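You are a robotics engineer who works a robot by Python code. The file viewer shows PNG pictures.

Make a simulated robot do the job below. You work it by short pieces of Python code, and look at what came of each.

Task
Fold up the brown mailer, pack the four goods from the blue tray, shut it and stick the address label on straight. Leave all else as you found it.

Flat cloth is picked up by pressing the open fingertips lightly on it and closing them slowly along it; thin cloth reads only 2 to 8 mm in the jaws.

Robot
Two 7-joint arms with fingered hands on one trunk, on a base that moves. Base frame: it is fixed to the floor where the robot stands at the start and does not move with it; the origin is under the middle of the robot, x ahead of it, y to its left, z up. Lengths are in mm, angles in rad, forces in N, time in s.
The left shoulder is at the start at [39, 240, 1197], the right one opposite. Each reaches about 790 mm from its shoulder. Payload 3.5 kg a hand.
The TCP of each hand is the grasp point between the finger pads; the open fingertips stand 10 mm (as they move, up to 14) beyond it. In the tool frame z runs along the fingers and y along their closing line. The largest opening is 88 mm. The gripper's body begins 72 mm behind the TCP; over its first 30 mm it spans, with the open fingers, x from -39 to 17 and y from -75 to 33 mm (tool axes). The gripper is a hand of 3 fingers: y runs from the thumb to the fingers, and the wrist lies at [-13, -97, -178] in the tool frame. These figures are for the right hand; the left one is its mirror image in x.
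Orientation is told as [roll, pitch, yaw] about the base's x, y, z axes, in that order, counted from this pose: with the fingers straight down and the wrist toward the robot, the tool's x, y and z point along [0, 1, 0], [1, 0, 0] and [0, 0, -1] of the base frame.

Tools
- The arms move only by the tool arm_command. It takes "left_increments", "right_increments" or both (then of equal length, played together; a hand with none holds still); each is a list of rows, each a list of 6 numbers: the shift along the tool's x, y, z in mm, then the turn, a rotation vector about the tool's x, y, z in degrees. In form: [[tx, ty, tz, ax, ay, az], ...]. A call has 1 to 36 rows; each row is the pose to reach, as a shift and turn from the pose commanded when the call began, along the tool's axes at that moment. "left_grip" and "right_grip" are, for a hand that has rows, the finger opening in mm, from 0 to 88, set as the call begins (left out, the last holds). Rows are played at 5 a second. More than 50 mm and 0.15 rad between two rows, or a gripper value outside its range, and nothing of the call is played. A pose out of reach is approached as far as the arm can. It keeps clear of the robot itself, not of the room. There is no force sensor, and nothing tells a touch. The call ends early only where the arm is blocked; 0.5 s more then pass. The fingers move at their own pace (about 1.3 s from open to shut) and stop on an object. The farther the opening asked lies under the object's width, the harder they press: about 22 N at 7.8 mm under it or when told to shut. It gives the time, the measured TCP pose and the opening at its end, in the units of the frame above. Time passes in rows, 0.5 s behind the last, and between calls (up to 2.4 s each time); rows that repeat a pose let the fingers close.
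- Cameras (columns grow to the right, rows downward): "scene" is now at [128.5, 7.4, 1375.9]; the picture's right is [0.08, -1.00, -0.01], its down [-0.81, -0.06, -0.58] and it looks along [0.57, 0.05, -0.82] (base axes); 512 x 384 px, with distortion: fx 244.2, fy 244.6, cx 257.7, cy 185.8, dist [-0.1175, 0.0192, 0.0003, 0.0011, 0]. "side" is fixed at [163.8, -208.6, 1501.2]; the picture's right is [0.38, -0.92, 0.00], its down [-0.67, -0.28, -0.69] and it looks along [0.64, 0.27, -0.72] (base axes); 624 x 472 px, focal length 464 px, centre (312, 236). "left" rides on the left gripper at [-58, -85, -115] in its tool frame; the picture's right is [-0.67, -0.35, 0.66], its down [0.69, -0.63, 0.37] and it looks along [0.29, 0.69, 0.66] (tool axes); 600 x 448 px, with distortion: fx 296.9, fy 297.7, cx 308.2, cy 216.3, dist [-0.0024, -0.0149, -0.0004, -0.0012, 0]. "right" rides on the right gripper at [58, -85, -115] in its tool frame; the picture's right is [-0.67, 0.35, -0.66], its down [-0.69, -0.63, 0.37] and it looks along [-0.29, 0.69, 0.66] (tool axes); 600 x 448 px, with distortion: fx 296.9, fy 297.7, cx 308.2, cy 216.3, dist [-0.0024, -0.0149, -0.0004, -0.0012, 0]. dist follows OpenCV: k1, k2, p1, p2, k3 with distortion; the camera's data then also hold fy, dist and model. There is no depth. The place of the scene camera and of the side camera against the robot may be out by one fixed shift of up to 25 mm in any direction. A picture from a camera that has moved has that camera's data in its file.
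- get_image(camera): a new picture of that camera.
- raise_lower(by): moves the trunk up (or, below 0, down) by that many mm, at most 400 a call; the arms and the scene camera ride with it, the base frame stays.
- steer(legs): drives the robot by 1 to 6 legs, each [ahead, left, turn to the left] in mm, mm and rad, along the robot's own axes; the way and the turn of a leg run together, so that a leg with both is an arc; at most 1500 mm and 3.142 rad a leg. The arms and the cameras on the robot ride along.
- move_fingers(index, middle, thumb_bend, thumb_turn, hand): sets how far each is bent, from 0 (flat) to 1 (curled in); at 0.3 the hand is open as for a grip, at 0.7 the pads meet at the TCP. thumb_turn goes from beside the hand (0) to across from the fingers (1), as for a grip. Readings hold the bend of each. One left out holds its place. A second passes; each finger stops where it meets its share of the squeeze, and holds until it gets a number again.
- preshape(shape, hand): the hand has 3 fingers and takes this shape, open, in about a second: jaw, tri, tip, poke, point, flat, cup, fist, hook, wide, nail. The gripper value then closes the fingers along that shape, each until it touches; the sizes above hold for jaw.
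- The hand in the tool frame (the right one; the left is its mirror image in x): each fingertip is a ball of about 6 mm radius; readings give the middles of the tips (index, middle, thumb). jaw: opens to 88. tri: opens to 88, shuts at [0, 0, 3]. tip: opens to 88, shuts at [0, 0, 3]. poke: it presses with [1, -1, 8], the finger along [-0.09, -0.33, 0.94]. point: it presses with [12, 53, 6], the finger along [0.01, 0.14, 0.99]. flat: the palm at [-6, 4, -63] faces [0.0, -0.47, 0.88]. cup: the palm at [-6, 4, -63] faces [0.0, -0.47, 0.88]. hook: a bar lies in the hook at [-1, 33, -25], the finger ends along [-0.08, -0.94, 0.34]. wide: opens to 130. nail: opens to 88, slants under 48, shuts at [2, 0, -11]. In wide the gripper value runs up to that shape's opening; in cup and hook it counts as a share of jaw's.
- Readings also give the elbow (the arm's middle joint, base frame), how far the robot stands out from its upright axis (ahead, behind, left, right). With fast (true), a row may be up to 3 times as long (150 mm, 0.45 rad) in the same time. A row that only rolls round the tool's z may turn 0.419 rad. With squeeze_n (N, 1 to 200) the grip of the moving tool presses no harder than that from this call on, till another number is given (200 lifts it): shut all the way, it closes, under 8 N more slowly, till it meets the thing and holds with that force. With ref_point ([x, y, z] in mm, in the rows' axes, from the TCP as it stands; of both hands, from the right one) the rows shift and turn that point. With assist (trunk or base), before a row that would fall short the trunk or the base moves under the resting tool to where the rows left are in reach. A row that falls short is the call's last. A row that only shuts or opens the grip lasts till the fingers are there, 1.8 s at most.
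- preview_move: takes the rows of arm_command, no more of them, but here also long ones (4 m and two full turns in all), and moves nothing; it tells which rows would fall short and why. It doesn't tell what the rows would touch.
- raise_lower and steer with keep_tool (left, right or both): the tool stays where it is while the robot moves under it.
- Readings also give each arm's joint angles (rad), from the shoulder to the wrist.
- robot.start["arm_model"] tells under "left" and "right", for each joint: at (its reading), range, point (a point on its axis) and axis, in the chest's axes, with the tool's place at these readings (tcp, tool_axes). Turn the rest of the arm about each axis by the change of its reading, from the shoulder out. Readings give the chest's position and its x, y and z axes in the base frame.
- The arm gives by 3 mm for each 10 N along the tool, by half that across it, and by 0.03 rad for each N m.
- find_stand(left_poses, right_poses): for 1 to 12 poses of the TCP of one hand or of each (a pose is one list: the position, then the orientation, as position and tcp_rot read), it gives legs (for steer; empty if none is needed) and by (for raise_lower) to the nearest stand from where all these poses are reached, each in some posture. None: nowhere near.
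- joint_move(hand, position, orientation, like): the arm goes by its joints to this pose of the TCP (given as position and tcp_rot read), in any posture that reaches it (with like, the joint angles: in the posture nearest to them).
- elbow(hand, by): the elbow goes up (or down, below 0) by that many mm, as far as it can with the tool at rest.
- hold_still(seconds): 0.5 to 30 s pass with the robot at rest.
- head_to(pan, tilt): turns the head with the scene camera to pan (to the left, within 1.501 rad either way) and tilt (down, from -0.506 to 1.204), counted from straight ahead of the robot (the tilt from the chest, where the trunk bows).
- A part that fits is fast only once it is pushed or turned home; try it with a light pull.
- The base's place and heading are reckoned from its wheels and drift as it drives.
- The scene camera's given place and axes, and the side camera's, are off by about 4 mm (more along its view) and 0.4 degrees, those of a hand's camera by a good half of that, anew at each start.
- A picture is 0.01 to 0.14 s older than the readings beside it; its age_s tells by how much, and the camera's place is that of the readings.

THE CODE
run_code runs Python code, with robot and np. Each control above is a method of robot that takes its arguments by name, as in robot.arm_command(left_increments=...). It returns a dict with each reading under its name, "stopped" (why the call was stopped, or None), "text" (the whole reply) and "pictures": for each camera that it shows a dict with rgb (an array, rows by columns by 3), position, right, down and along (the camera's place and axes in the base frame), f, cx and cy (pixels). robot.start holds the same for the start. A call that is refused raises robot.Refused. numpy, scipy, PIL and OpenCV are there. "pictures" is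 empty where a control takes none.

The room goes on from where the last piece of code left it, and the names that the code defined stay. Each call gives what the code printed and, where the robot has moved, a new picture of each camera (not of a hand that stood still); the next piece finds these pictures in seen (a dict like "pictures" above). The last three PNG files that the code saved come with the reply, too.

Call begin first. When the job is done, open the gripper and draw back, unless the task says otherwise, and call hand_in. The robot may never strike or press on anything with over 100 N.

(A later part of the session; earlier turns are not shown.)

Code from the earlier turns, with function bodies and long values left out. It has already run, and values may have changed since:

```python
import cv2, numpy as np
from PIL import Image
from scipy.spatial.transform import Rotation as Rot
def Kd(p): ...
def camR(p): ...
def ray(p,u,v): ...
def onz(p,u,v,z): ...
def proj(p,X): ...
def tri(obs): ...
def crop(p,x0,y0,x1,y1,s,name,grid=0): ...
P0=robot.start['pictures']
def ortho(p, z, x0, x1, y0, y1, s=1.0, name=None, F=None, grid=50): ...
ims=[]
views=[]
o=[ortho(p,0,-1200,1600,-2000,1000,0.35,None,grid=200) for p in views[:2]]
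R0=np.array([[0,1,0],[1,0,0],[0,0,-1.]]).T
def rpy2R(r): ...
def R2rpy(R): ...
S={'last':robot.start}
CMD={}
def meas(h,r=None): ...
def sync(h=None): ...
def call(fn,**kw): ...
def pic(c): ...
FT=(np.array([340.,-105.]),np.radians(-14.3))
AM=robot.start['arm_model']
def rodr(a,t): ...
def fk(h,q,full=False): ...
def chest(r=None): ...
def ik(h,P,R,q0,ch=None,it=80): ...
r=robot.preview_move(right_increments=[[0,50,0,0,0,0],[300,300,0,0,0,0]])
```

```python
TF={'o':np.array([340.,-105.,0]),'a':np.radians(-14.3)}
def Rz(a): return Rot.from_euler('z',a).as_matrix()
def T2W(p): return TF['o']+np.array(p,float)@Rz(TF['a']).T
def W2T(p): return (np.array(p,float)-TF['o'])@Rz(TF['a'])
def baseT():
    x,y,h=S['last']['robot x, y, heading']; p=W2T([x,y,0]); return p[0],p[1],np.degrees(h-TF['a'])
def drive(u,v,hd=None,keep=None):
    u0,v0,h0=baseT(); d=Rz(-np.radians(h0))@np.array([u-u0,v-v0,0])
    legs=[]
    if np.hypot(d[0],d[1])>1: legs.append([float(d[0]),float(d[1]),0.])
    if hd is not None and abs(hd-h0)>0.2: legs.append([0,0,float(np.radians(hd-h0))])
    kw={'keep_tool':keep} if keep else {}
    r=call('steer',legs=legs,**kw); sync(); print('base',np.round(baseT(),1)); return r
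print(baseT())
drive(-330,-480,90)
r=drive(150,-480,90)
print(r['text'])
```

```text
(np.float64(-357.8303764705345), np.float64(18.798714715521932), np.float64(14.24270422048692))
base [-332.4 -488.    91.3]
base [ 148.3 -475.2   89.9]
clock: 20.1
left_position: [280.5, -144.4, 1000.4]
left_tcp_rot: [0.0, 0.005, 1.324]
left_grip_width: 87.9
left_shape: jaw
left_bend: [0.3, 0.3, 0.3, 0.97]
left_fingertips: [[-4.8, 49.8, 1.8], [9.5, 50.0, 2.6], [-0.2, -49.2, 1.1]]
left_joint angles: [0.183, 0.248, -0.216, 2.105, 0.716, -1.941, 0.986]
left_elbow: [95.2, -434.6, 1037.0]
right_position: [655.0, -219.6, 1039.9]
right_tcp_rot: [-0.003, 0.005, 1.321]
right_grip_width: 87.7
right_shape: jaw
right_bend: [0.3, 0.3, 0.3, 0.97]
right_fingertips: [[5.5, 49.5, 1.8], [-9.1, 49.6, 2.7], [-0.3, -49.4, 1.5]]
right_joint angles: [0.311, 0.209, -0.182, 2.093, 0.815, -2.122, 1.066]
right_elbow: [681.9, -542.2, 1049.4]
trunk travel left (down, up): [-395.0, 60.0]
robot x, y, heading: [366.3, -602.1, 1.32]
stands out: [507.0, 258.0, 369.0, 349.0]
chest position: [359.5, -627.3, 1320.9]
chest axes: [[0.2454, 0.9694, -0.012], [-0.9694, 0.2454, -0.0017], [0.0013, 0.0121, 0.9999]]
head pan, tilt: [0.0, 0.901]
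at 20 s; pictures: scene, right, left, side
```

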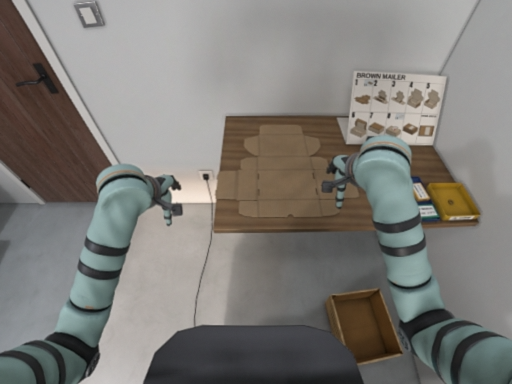

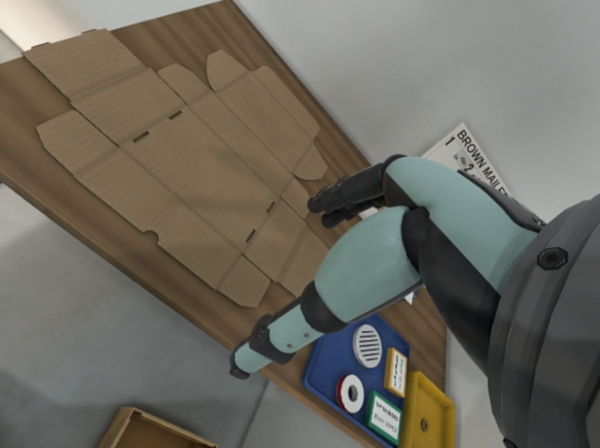

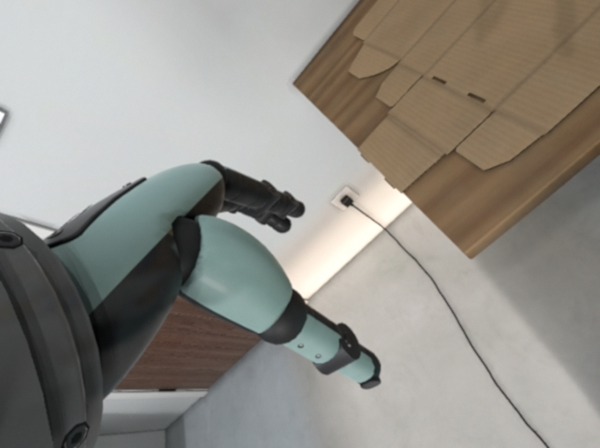

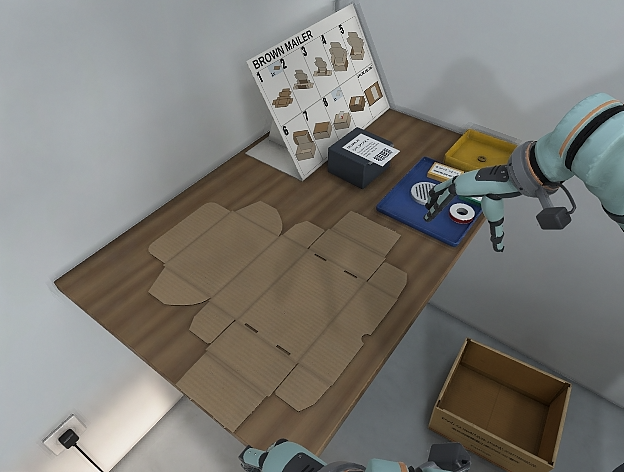

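```python
RD=np.array([[-1,0,0],[0,1,0],[0,0,-1.]]).T   # tool down, tool y along +v (table frame)
def rot(ax,deg): return Rot.from_euler(ax,deg,degrees=True).as_matrix()
def ori(yaw=0,pitch=0,roll=0):
    # pitch>0: fingers tilt toward tool +y (forward); roll>0: fingers tilt to the left; yaw>0: to the left
    return rot('z',yaw)@rot('y',roll)@rot('x',pitch)@RD
def toW(P,R): return T2W(P), Rz(TF['a'])@R
def toT(P,R): return W2T(P), Rz(-TF['a'])@R
def cur(h): return toT(*CMD[h])
def mT(h): return toT(*meas(h))
def interp(P0_,R0_,P1,R1,n):
    rv=Rot.from_matrix(R0_.T@R1).as_rotvec()
    return [(P0_+(P1-P0_)*k/n, R0_@Rot.from_rotvec(rv*k/n).as_matrix()) for k in range(1,n+1)]
def nsteps(P0_,R0_,P1,R1,step,astep):
    return max(1,int(np.ceil(np.linalg.norm(P1-P0_)/step-1e-6)),int(np.ceil(Rot.from_matrix(R0_.T@R1).magnitude()/astep-1e-6)))
def rows_for(h,poses):
    Pc,Rc=CMD[h]; out=[]
    for P,R in poses:
        Pw,Rw=toW(P,R)
        out.append([float(x) for x in np.r_[Rc.T@(Pw-Pc),np.degrees(Rot.from_matrix(Rc.T@Rw).as_rotvec())]])
    return out
def report(hs=('left','right')):
    for h in hs:
        P,R=mT(h); Pc,Rc=cur(h)
        print(h[0].upper(),'tcp',P,'err',P-Pc,'aerr %.1f'%np.degrees(Rot.from_matrix(Rc.T@R).magnitude()),'grip',S['last'][h+'_grip_width'],'tips',(P+np.array(S['last'][h+'_fingertips'])@R.T).round(1).tolist())
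def path(L=None,R=None,step=35,astep=0.12,lg=None,rg=None,hold=0,quiet=False,**kw):
    # L,R: lists of (P,Rot) way points in the table frame, played together
    W={h:w for h,w in (('left',L),('right',R)) if w is not None}
    n=max(len(w) for w in W.values()); seq={h:[] for h in W}; last={h:cur(h) for h in W}
    for i in range(n):
        tg={}
        for h,w in W.items():
            P,Rr=w[min(i,len(w)-1)]
            tg[h]=(last[h][0] if P is None else np.array(P,float), last[h][1] if Rr is None else Rr)
        k=max(nsteps(*last[h],*tg[h],step,astep) for h in W)
        for h in W: seq[h]+=interp(*last[h],*tg[h],k); last[h]=tg[h]
    for h in W: seq[h]+= [seq[h][-1]]*hold
    N=len(next(iter(seq.values()))); ok=True
    for a in range(0,N,36):
        args=dict(kw)
        for h in W: args[h+'_increments']=rows_for(h,seq[h][a:a+36])
        if a==0:
            if lg is not None: args['left_grip']=lg
            if rg is not None: args['right_grip']=rg
        r=call('arm_command',**args)
        for h in W: CMD[h]=toW(*seq[h][a:a+36][-1])
        extra=[l for l in r['text'].split('\n') if l.split(':')[0] not in STD and not l.startswith('at ')]
        if extra: print('NOTE',extra)
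        if r.get('stopped') or any('short' in e for e in extra):
            ok=False
            report(W.keys())
            for h in W: sync(h)
            break
    if not quiet and ok: report(W.keys())
    return ok
STD=set(l.split(':')[0] for l in robot.start['text'].split('\n'))
def mv(h,P=None,R=None,g=None,**kw):
    return path(**{('L' if h=='left' else 'R'):[(P,R)],('lg' if h=='left' else 'rg'):g},**kw)
def camT(p):
    q=dict(p); A=Rz(-TF['a']); q['position']=W2T(p['position'])
    for k in ('right','down','along'): q[k]=A@np.array(p[k])
    return q
def picT(c): return camT(pic(c))
report()
mv('right',[420,-50,1000],ori(0,-55,0))
```

```text
L tcp [ -47.9  -52.9 1000.4] err [0. 0. 0.] aerr 0.0 grip 87.9 tips [[-43.3, -3.1, 998.4], [-57.6, -2.9, 997.6], [-47.6, -102.1, 999.5]]
R tcp [ 333.5  -33.2 1039.9] err [0. 0. 0.] aerr 0.0 grip 87.7 tips [[328.1, 16.2, 1037.8], [342.7, 16.3, 1037.0], [333.8, -82.7, 1038.6]]
NOTE ["right joints allow a turn about the tool's z of: [1.396, -1.222]"]
R tcp [ 421.9  -49.4 1001.2] err [1.9 0.6 1.2] aerr 0.2 grip 87.6 tips [[416.3, -22.5, 959.6], [430.9, -23.3, 959.0], [422.2, -78.9, 1040.8]]
at 23 s; pictures: scene, right, side
```

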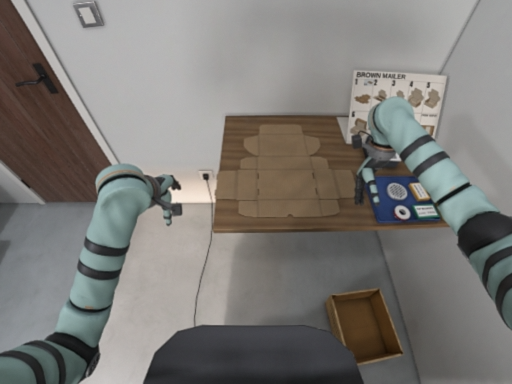

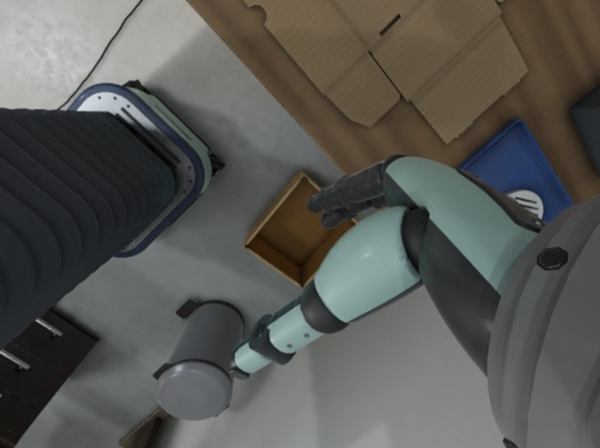

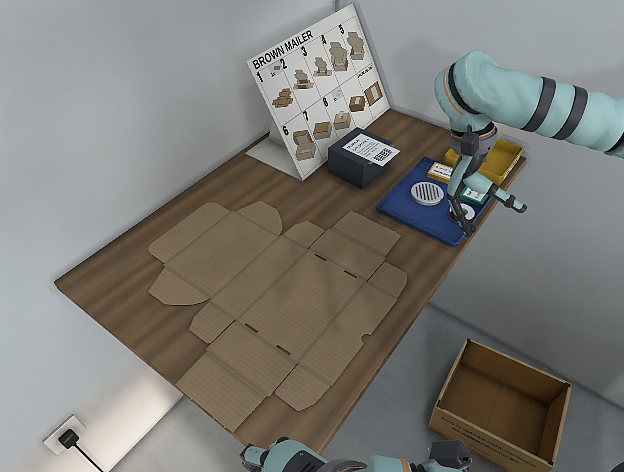

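```python
p=camT(seen['right'])
ortho(p,100,-300,1000,-900,100,0.8,'a.png',grid=100);
for z in (50,150): print(z,onz(p,135,81,z),onz(p,224,165,z),onz(p,130,256,z))
print(baseT())
ortho(camT(seen['scene']),758,-40,1040,-40,620,1.1,'b.png');
```

```text
50 [ -41.8 -266.4   50. ] [ 334.9 -258.2   50. ] [ 329.8 -768.8   50. ]
150 [  -4.5 -242.4  150. ] [ 337.6 -234.9  150. ] [ 333.  -698.6  150. ]
(np.float64(148.1467214860632), np.float64(-475.1294443758783), np.float64(89.93042895726867))
at 23 s; pictures: a.png, b.png
```

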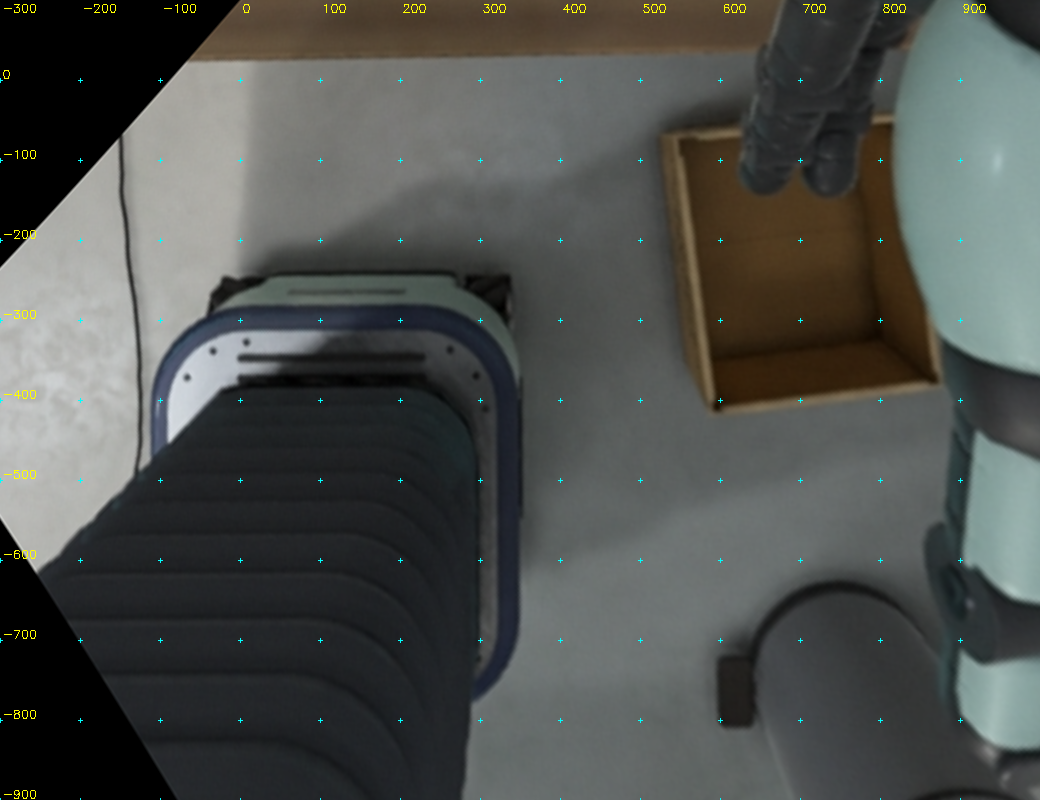

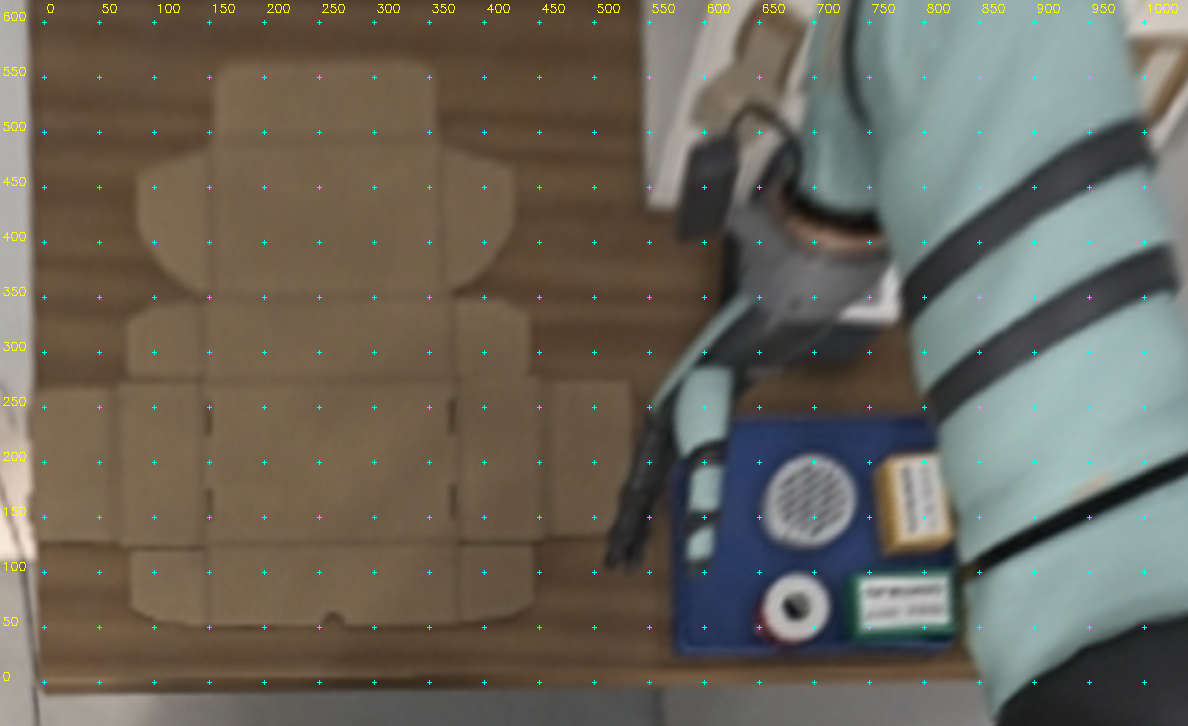

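```python
mv('right',[360,-50,1020],ori(0,0,0))
drive(262,-290,90)
report()
mv('right',[720,250,960],ori(-15,25,0))
```

```text
NOTE ["right joints allow a turn about the tool's z of: [1.222, -5.236]"]
R tcp [ 361.8  -50.4 1021.8] err [ 1.8 -0.4  1.8] aerr 0.4 grip 87.6 tips [[356.2, -0.9, 1019.8], [370.8, -0.8, 1018.8], [362.1, -99.8, 1020.5]]
base [ 264.7 -286.1   90.2]
L tcp [  70.5  137.1 1000. ] err [0. 0. 0.] aerr 0.0 grip 87.9 tips [[75.1, 186.9, 997.9], [60.8, 187.0, 997.1], [71.0, 87.9, 999.2]]
R tcp [ 479.6  139.6 1021.8] err [0. 0. 0.] aerr 0.0 grip 87.6 tips [[474.1, 189.1, 1019.8], [488.7, 189.2, 1018.8], [479.9, 90.2, 1020.5]]
NOTE ["right joints allow a turn about the tool's z of: [2.618, -0.698]"]
R tcp [717.  250.2 961. ] err [-3.   0.2  1. ] aerr 0.3 grip 87.6 tips [[723.3, 295.6, 980.4], [737.5, 292.4, 979.7], [706.2, 207.4, 938.6]]
at 30 s; pictures: scene, right, left, side
```

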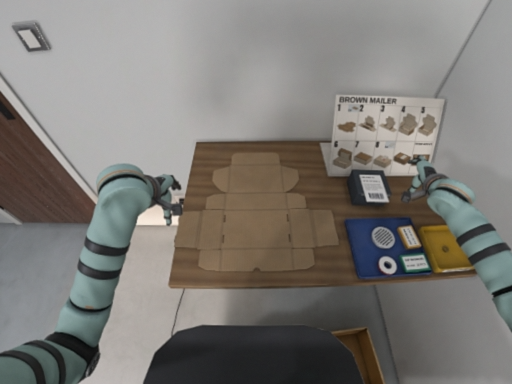

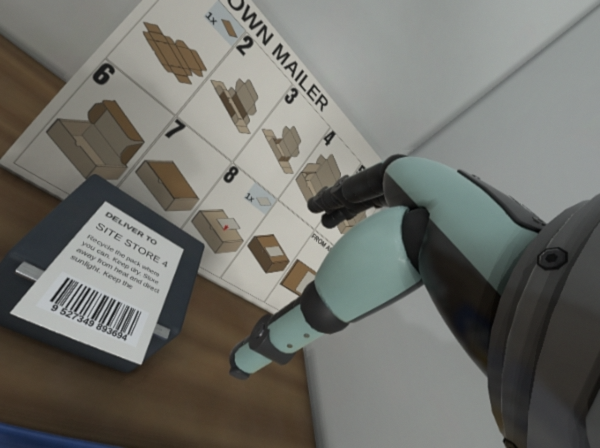

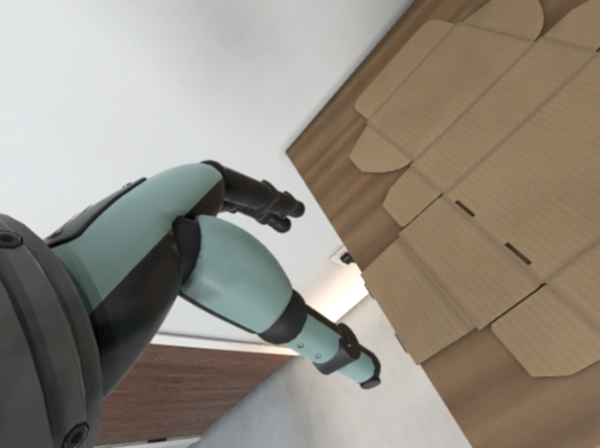

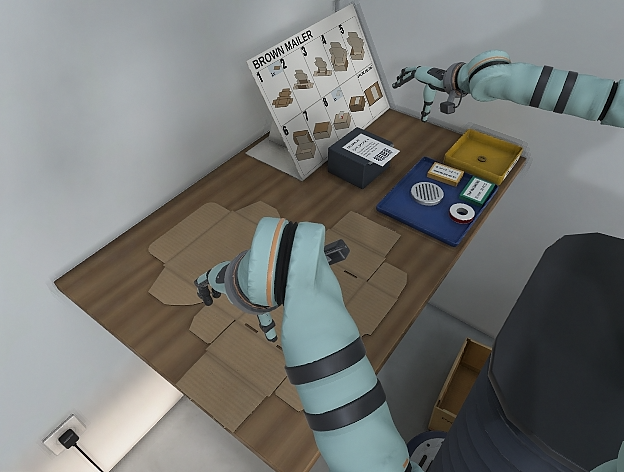

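```python
pa=camT(seen['right'])
mv('right',[770,260,980],ori(-45,30,0))
pb=picT('right')
def planeview(p,O,ex,ey,w,h,s,name=None):
    xs=np.arange(0,w,1/s); ys=np.arange(h,0,-1/s); XX,YY=np.meshgrid(xs,ys)
    Pw=O+XX.reshape(-1,1)*ex+YY.reshape(-1,1)*ey
    Xc=(Pw-p['position'])@camR(p); K,d=Kd(p)
    x=Xc[:,0]/Xc[:,2]; y=Xc[:,1]/Xc[:,2]; r2=x*x+y*y
    f=1+d[0]*r2+d[1]*r2**2
    u=K[0,0]*(x*f+2*d[2]*x*y+d[3]*(r2+2*x*x))+K[0,2]; v=K[1,1]*(y*f+d[2]*(r2+2*y*y)+2*d[3]*x*y)+K[1,2]
    bad=(Xc[:,2]<1)|(r2>3.2); u[bad]=-10
    out=cv2.remap(p['rgb'],u.reshape(XX.shape).astype(np.float32),v.reshape(XX.shape).astype(np.float32),cv2.INTER_CUBIC)
    if name: Image.fromarray(out).save(name)
    return out
ey=np.array([0,np.sin(np.radians(25)),np.cos(np.radians(25))])
planeview(pa,np.array([530,415,750.]),np.array([1.,0,0]),ey,430,310,3.2,'a.png');
planeview(pb,np.array([530,415,750.]),np.array([1.,0,0]),ey,430,310,3.2,'b.png');
```

```text
NOTE ["right joints allow a turn about the tool's z of: [1.92, -1.222]"]
R tcp [766.3 259.7 980.8] err [-3.7 -0.3  0.8] aerr 0.5 grip 87.6 tips [[793.3, 294.4, 1004.4], [804.0, 284.4, 1003.6], [736.9, 230.0, 954.4]]
at 32 s; pictures: scene, right, side, a.png, b.png
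```

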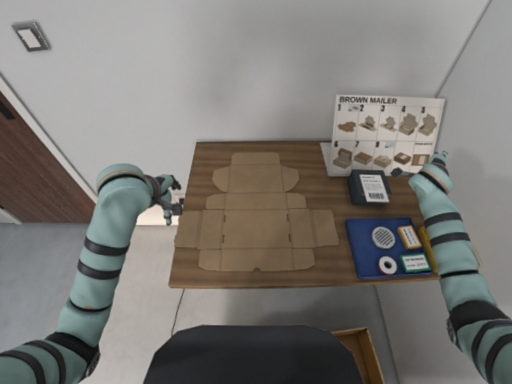

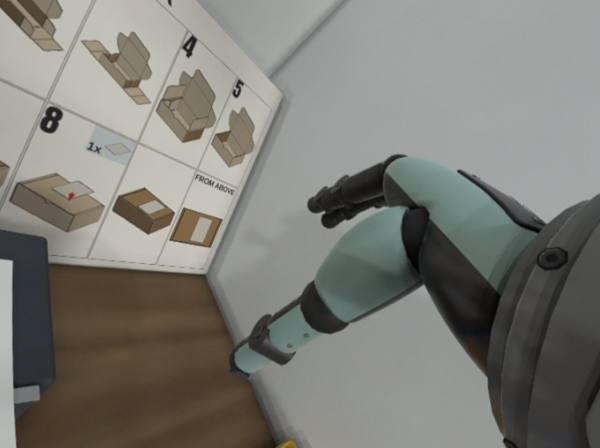

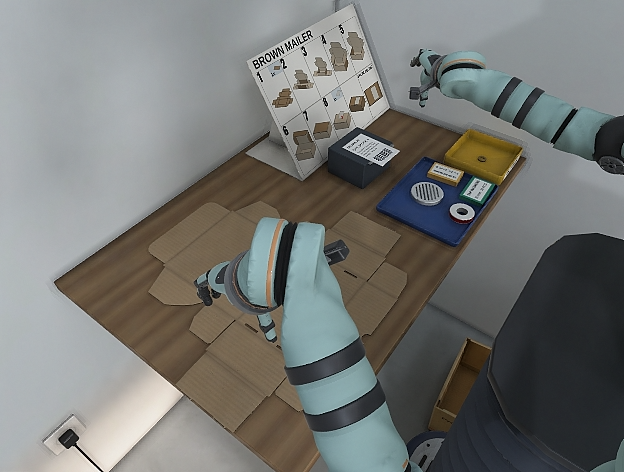

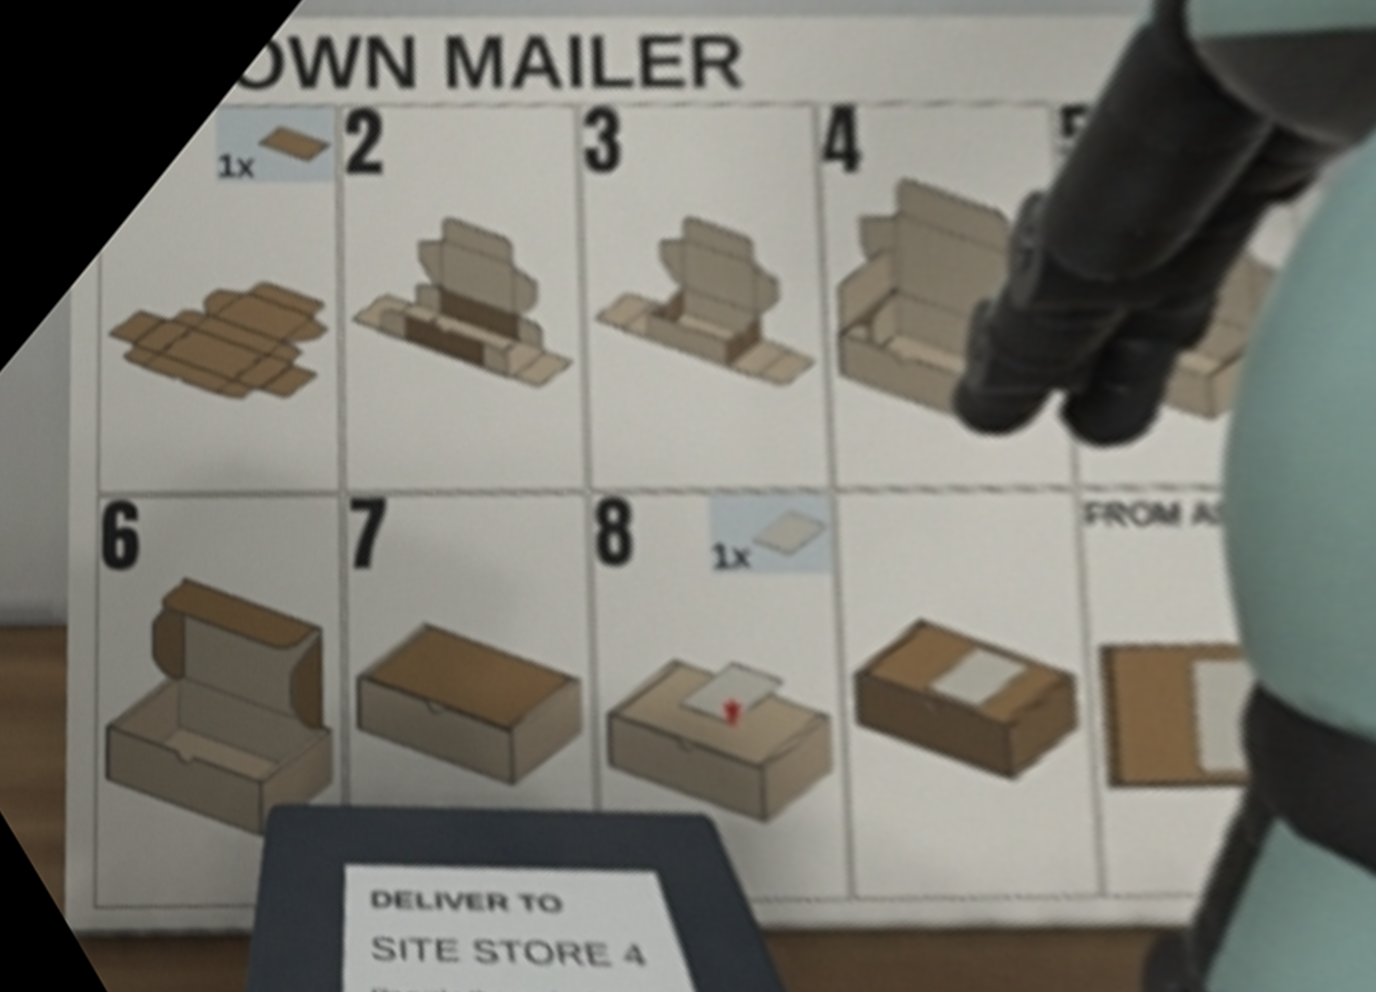

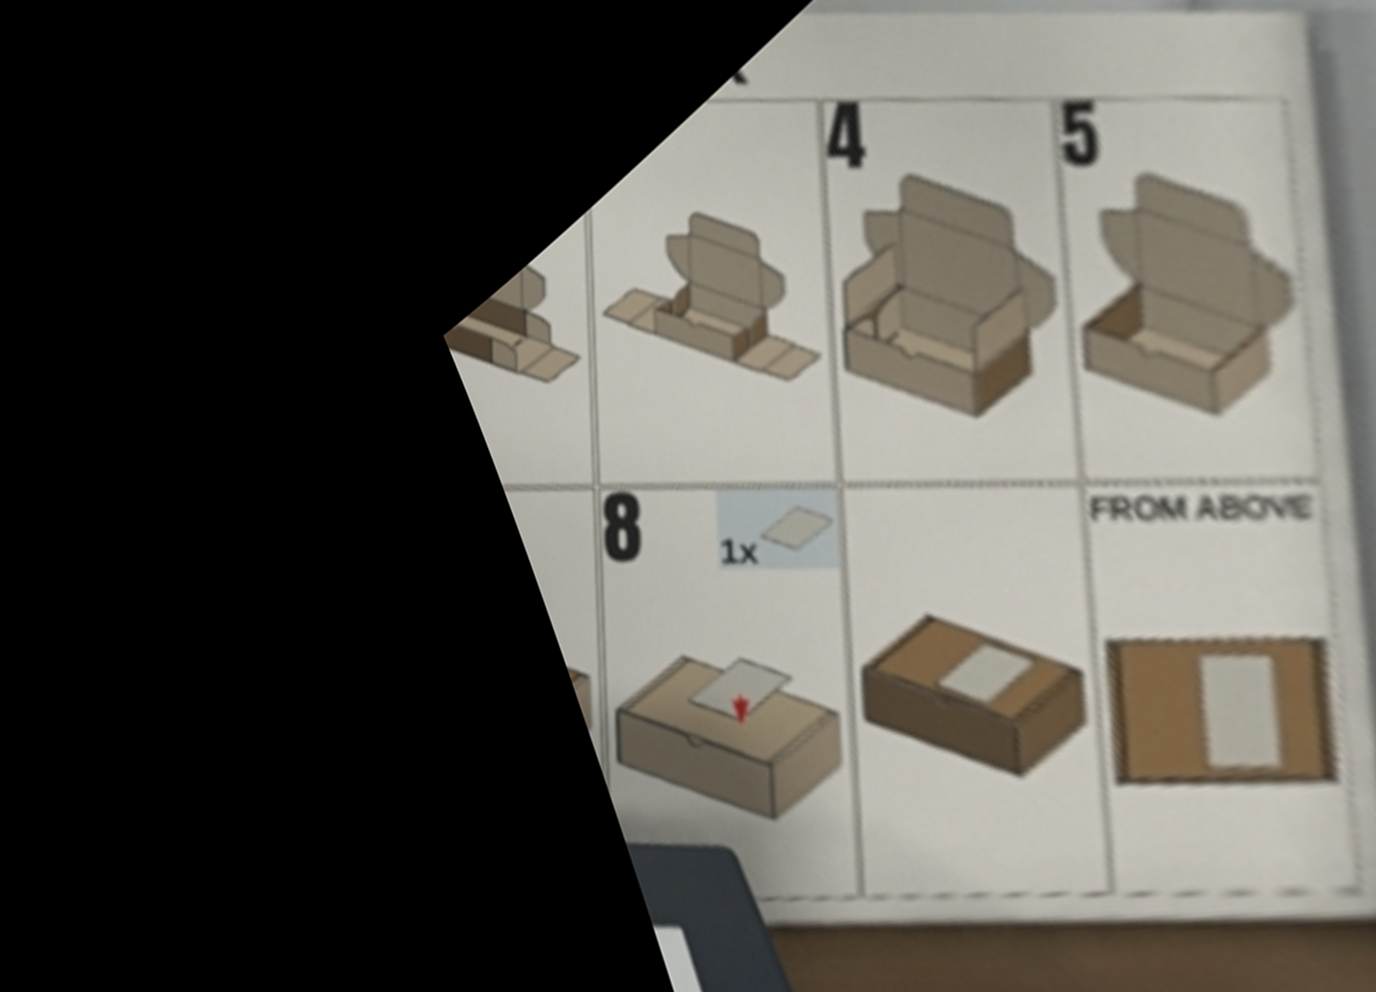

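```python
mv('right',[520,150,980],ori(0,0,0))
path(L=[([90,120,860],ori(0,-20,0))],R=[([440,120,860],ori(0,-20,0))])
pl,pr=picT('left'),picT('right')
ortho(pl,758,-40,560,-20,560,2,'a.png');ortho(pr,758,-40,560,-20,560,2,'b.png');
```

```text
NOTE ["right joints allow a turn about the tool's z of: [1.047, -5.061]"]
R tcp [517.2 150.1 980.5] err [-2.8  0.1  0.5] aerr 0.5 grip 87.6 tips [[511.8, 199.6, 979.1], [526.4, 199.7, 978.2], [517.5, 100.7, 978.6]]
NOTE ["left joints allow a turn about the tool's z of: [2.094, -0.873]", "right joints allow a turn about the tool's z of: [0.873, -2.094]"]
L tcp [ 87.3 118.4 861.6] err [-2.7 -1.6  1.6] aerr 0.1 grip 87.9 tips [[92.0, 164.6, 842.9], [77.7, 164.5, 842.1], [87.5, 71.8, 877.3]]
R tcp [437.3 120.8 859. ] err [-2.7  0.8 -1. ] aerr 0.3 grip 87.6 tips [[431.9, 166.7, 840.6], [446.5, 166.5, 839.7], [437.6, 73.8, 874.3]]
at 36 s; pictures: scene, right, left, side, a.png, b.png
```

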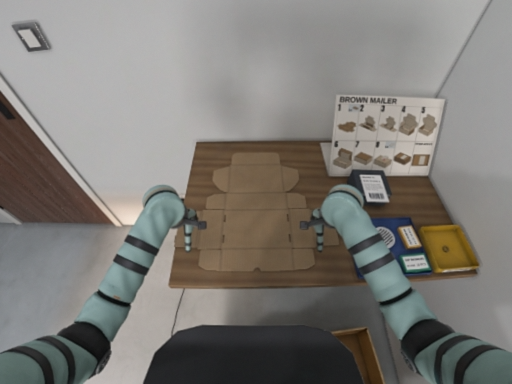

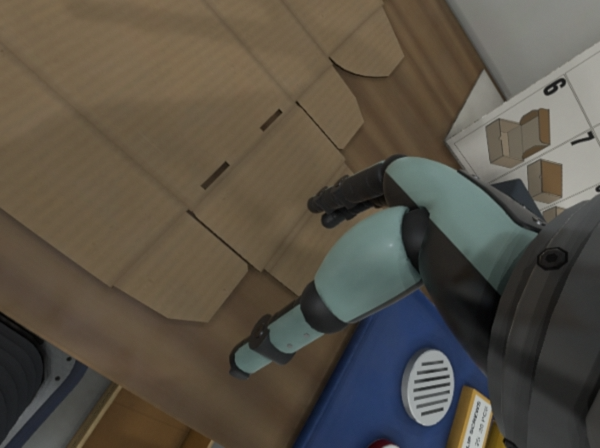

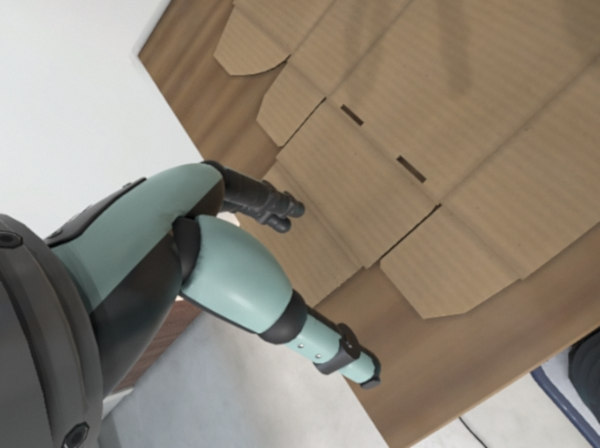

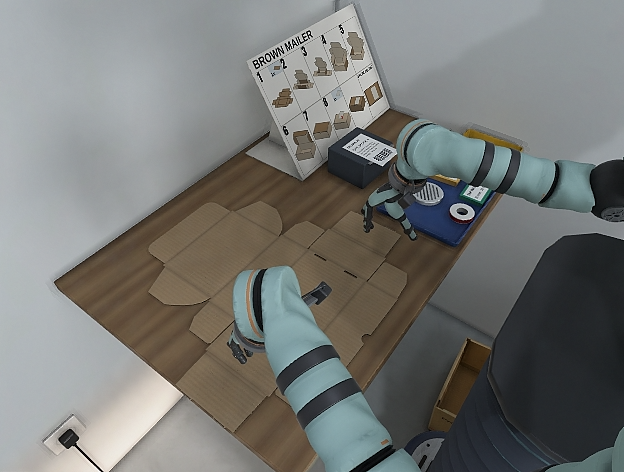

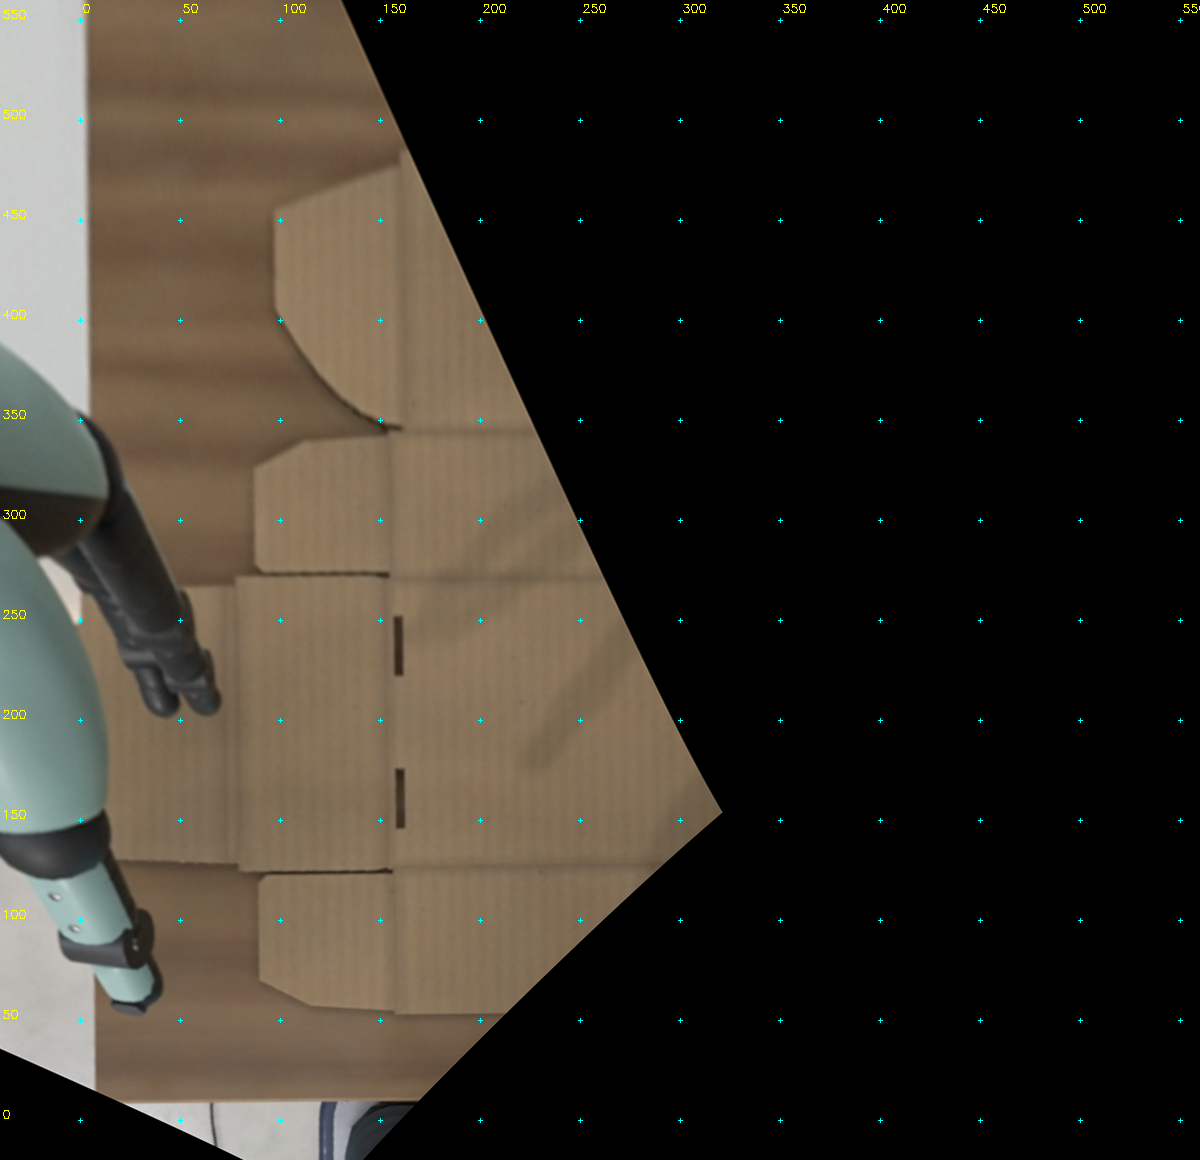

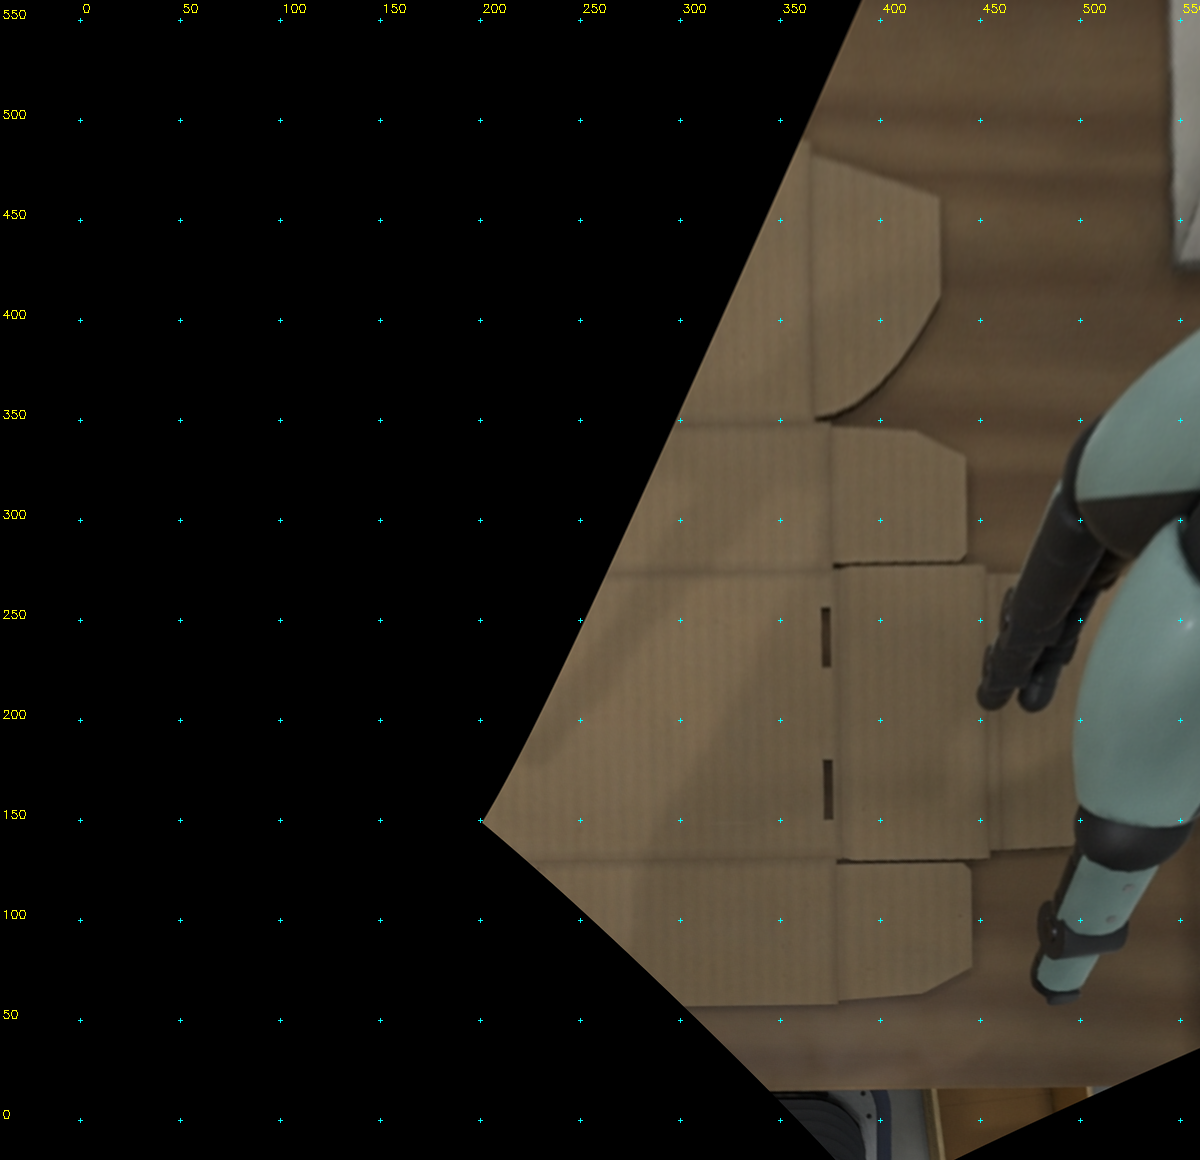

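```python
path(L=[([20,120,900],ori(-30,10,0)),([-70,190,860],ori(-85,40,0))],R=[([300,200,900],ori(0,0,0))])
mv('left',[-70,190,770],ori(-85,40,0))
pl=picT('left')
print(pl['position'],pl['along']*100)
def upright(p,name=None,s=1.0,yaw=None,pitch=None,f=400,w=1000,h=700,look=None):
    # re-render as a level camera at the same place
    a=np.array(p['along']) if look is None else np.array(look,float)-p['position']
    a=a/np.linalg.norm(a)
    r=np.cross(a,[0,0,1.]); r/=np.linalg.norm(r); d=np.cross(a,r)
    uu,vv=np.meshgrid(np.arange(w)-w/2,np.arange(h)-h/2)
    D=a+uu.reshape(-1,1)/f*r+vv.reshape(-1,1)/f*d
    Xc=D@camR(p); K,dd=Kd(p)
    x=Xc[:,0]/Xc[:,2]; y=Xc[:,1]/Xc[:,2]; r2=x*x+y*y; ff=1+dd[0]*r2+dd[1]*r2**2
    u=K[0,0]*(x*ff+2*dd[2]*x*y+dd[3]*(r2+2*x*x))+K[0,2]; v=K[1,1]*(y*ff+dd[2]*(r2+2*y*y)+2*dd[3]*x*y)+K[1,2]
    bad=(Xc[:,2]<0.05)|(r2>3.2); u[bad]=-10
    out=cv2.remap(p['rgb'],u.reshape(h,w).astype(np.float32),v.reshape(h,w).astype(np.float32),cv2.INTER_CUBIC)
    q=dict(rgb=np.ascontiguousarray(out),position=p['position'],right=r,down=d,along=a,f=f,cx=w/2,cy=h/2)
    if name: Image.fromarray(out).save(name)
    return q
upright(pl,'a.png',f=700,w=1200,h=800);
```

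```text
NOTE ['left hand out of reach, approached as far as the arm can: row 15 (row 15: the arm is stretched; short by 5.0 mm and 0.035 rad)', "left joints allow a turn about the tool's z of: [0.0, 0.0]", "right joints allow a turn about the tool's z of: [0.698, -2.094]"]
L tcp [-51.7 173.6 870.3] err [ 18.3 -16.4  10.3] aerr 14.2 grip 87.9 tips [[-10.0, 183.0, 896.5], [-13.8, 196.7, 895.3], [-89.8, 160.0, 842.3]]
R tcp [298.2 199.7 900.2] err [-1.8 -0.3  0.2] aerr 0.4 grip 87.6 tips [[292.6, 249.2, 898.5], [307.2, 249.4, 897.7], [298.6, 150.3, 898.6]]
NOTE ['left hand out of reach, approached as far as the arm can: row 1 (row 1: the arm is stretched; short by 35.0 mm and 0.087 rad)', "left joints allow a turn about the tool's z of: [0.0, 0.0]"]
L tcp [-51.8 173.5 870.4] err [ 18.2 -16.5 100.4] aerr 14.2 grip 87.9 tips [[-10.1, 182.8, 896.6], [-13.8, 196.6, 895.4], [-89.9, 159.9, 842.4]]
[-163.7   78.3  921.1] [ 81.7  54.8 -17.9]
at 41 s; pictures: scene, right, left, side, a.png
```

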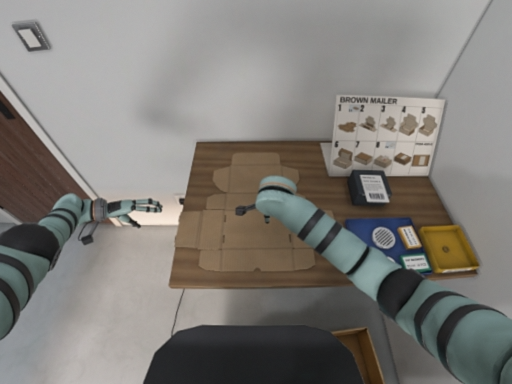

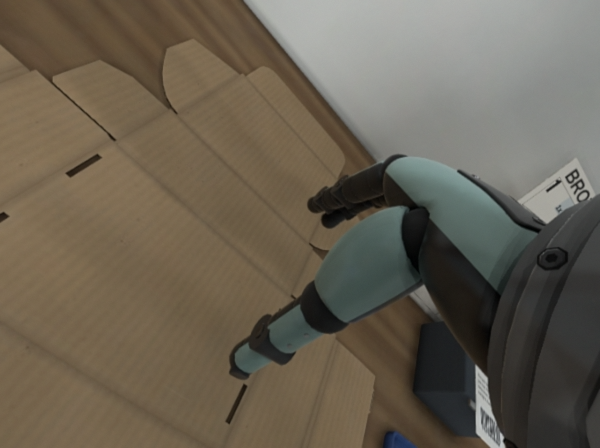

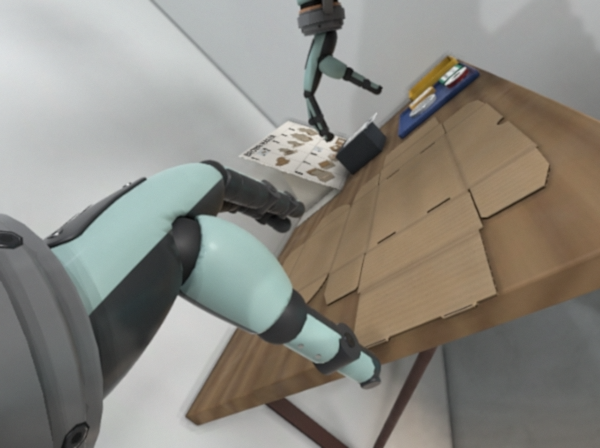

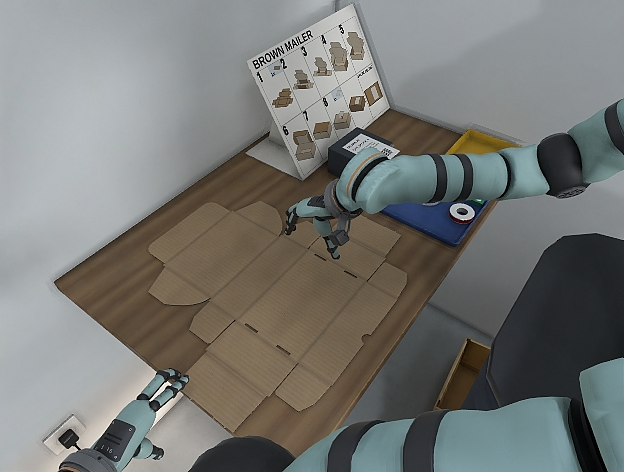

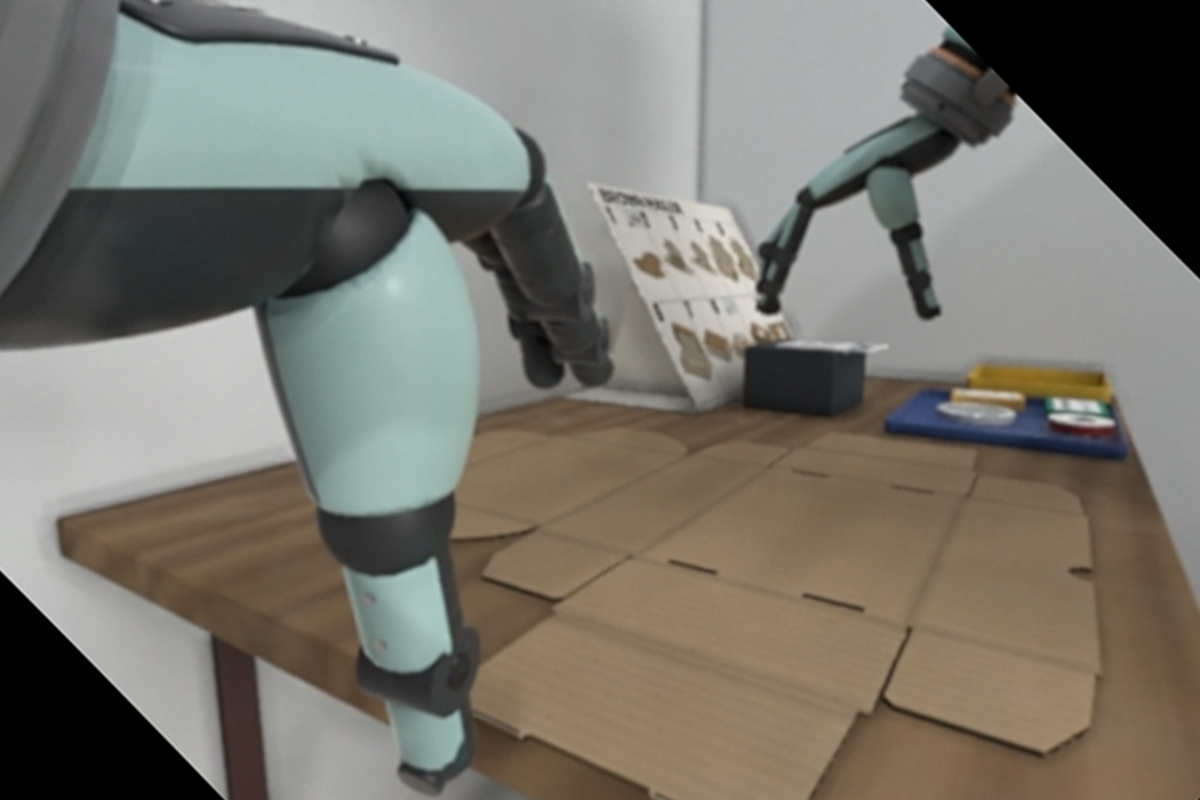

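```python
path(L=[([-50,150,1020],ori(-60,25,0))],R=[([300,200,1020],ori(0,0,0))])
r=call('raise_lower',by=-150); sync(); print(r['text'])
def reach(h,poses,q0=None,ch=None):
    q=np.array(q0 if q0 is not None else S['last'][h+'_joint angles']); last=cur(h); out=[]
    for P,R in poses:
        P=np.array(P,float); n=nsteps(*last,P,R,60,0.25); worst=(0,0)
        for Pi,Ri in interp(*last,P,R,n):
            q,ep,ea=ik(h,*toW(Pi,Ri),q,ch); worst=max(worst,(round(ep,1),round(ea,1)))
        last=(P,R); c,Rc=ch or chest(); pts=fk(h,q,True)[2]
        print(h,P,'err',worst,'q',np.round(q,2).tolist(),'elbow',W2T(c+Rc@pts[3]))
    return q
reach('left',[([-70,190,860],ori(-85,40,0)),([-70,190,780],ori(-85,40,0))])
```

```text
NOTE ["left joints allow a turn about the tool's z of: [3.491, -0.698]", "right joints allow a turn about the tool's z of: [0.698, -2.793]"]
L tcp [ -47.9  148.2 1021.4] err [ 2.1 -1.8  1.4] aerr 0.3 grip 87.9 tips [[-5.7, 166.9, 1040.8], [-12.4, 179.5, 1040.3], [-86.0, 126.0, 999.6]]
R tcp [ 300.2  199.4 1019.4] err [ 0.2 -0.6 -0.6] aerr 0.3 grip 87.6 tips [[294.6, 248.9, 1017.8], [309.2, 249.1, 1016.8], [300.7, 150.0, 1017.8]]
clock: 46.2
left_position: [330.1, 49.0, 872.1]
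left_tcp_rot: [0.004, -0.436, 0.274]
left_grip_width: 87.9
left_shape: jaw
left_bend: [0.3, 0.3, 0.3, 0.97]
left_fingertips: [[-4.8, 49.8, 1.8], [9.5, 50.0, 2.6], [-0.2, -49.2, 1.1]]
left_joint angles: [0.086, 0.963, -0.002, 1.761, 2.204, -1.175, -0.801]
left_elbow: [73.0, -257.6, 989.9]
right_position: [680.2, 13.2, 870.9]
right_tcp_rot: [0.002, -0.005, 1.324]
right_grip_width: 87.6
right_shape: jaw
right_bend: [0.3, 0.3, 0.3, 0.97]
right_fingertips: [[5.5, 49.5, 1.8], [-9.1, 49.6, 2.7], [-0.3, -49.4, 1.5]]
right_joint angles: [0.688, 0.216, -0.634, 1.866, 0.766, -2.105, 1.562]
right_elbow: [841.2, -283.7, 924.0]
trunk travel left (down, up): [-244.0, 210.0]
robot x, y, heading: [525.7, -447.8, 1.324]
stands out: [549.0, 253.0, 558.0, 328.0]
chest position: [526.7, -441.2, 1168.7]
chest axes: [[0.2441, 0.9624, -0.1191], [-0.9693, 0.2457, -0.0013], [0.028, 0.1158, 0.9929]]
head pan, tilt: [0.0, 0.901]
left [-70. 190. 860.] err (np.float64(0.2), np.float64(0.0)) q [0.58, 0.8, -0.13, 0.88, 2.84, -2.08, -1.03] elbow [-171.8  -81.4  992.1]
left [-70. 190. 780.] err (np.float64(2.2), np.float64(0.2)) q [0.81, 0.66, -0.21, 0.23, 2.81, -2.28, -1.32] elbow [-121.6  -19.3 1006. ]
at 46 s; pictures: scene, right, left, side
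```

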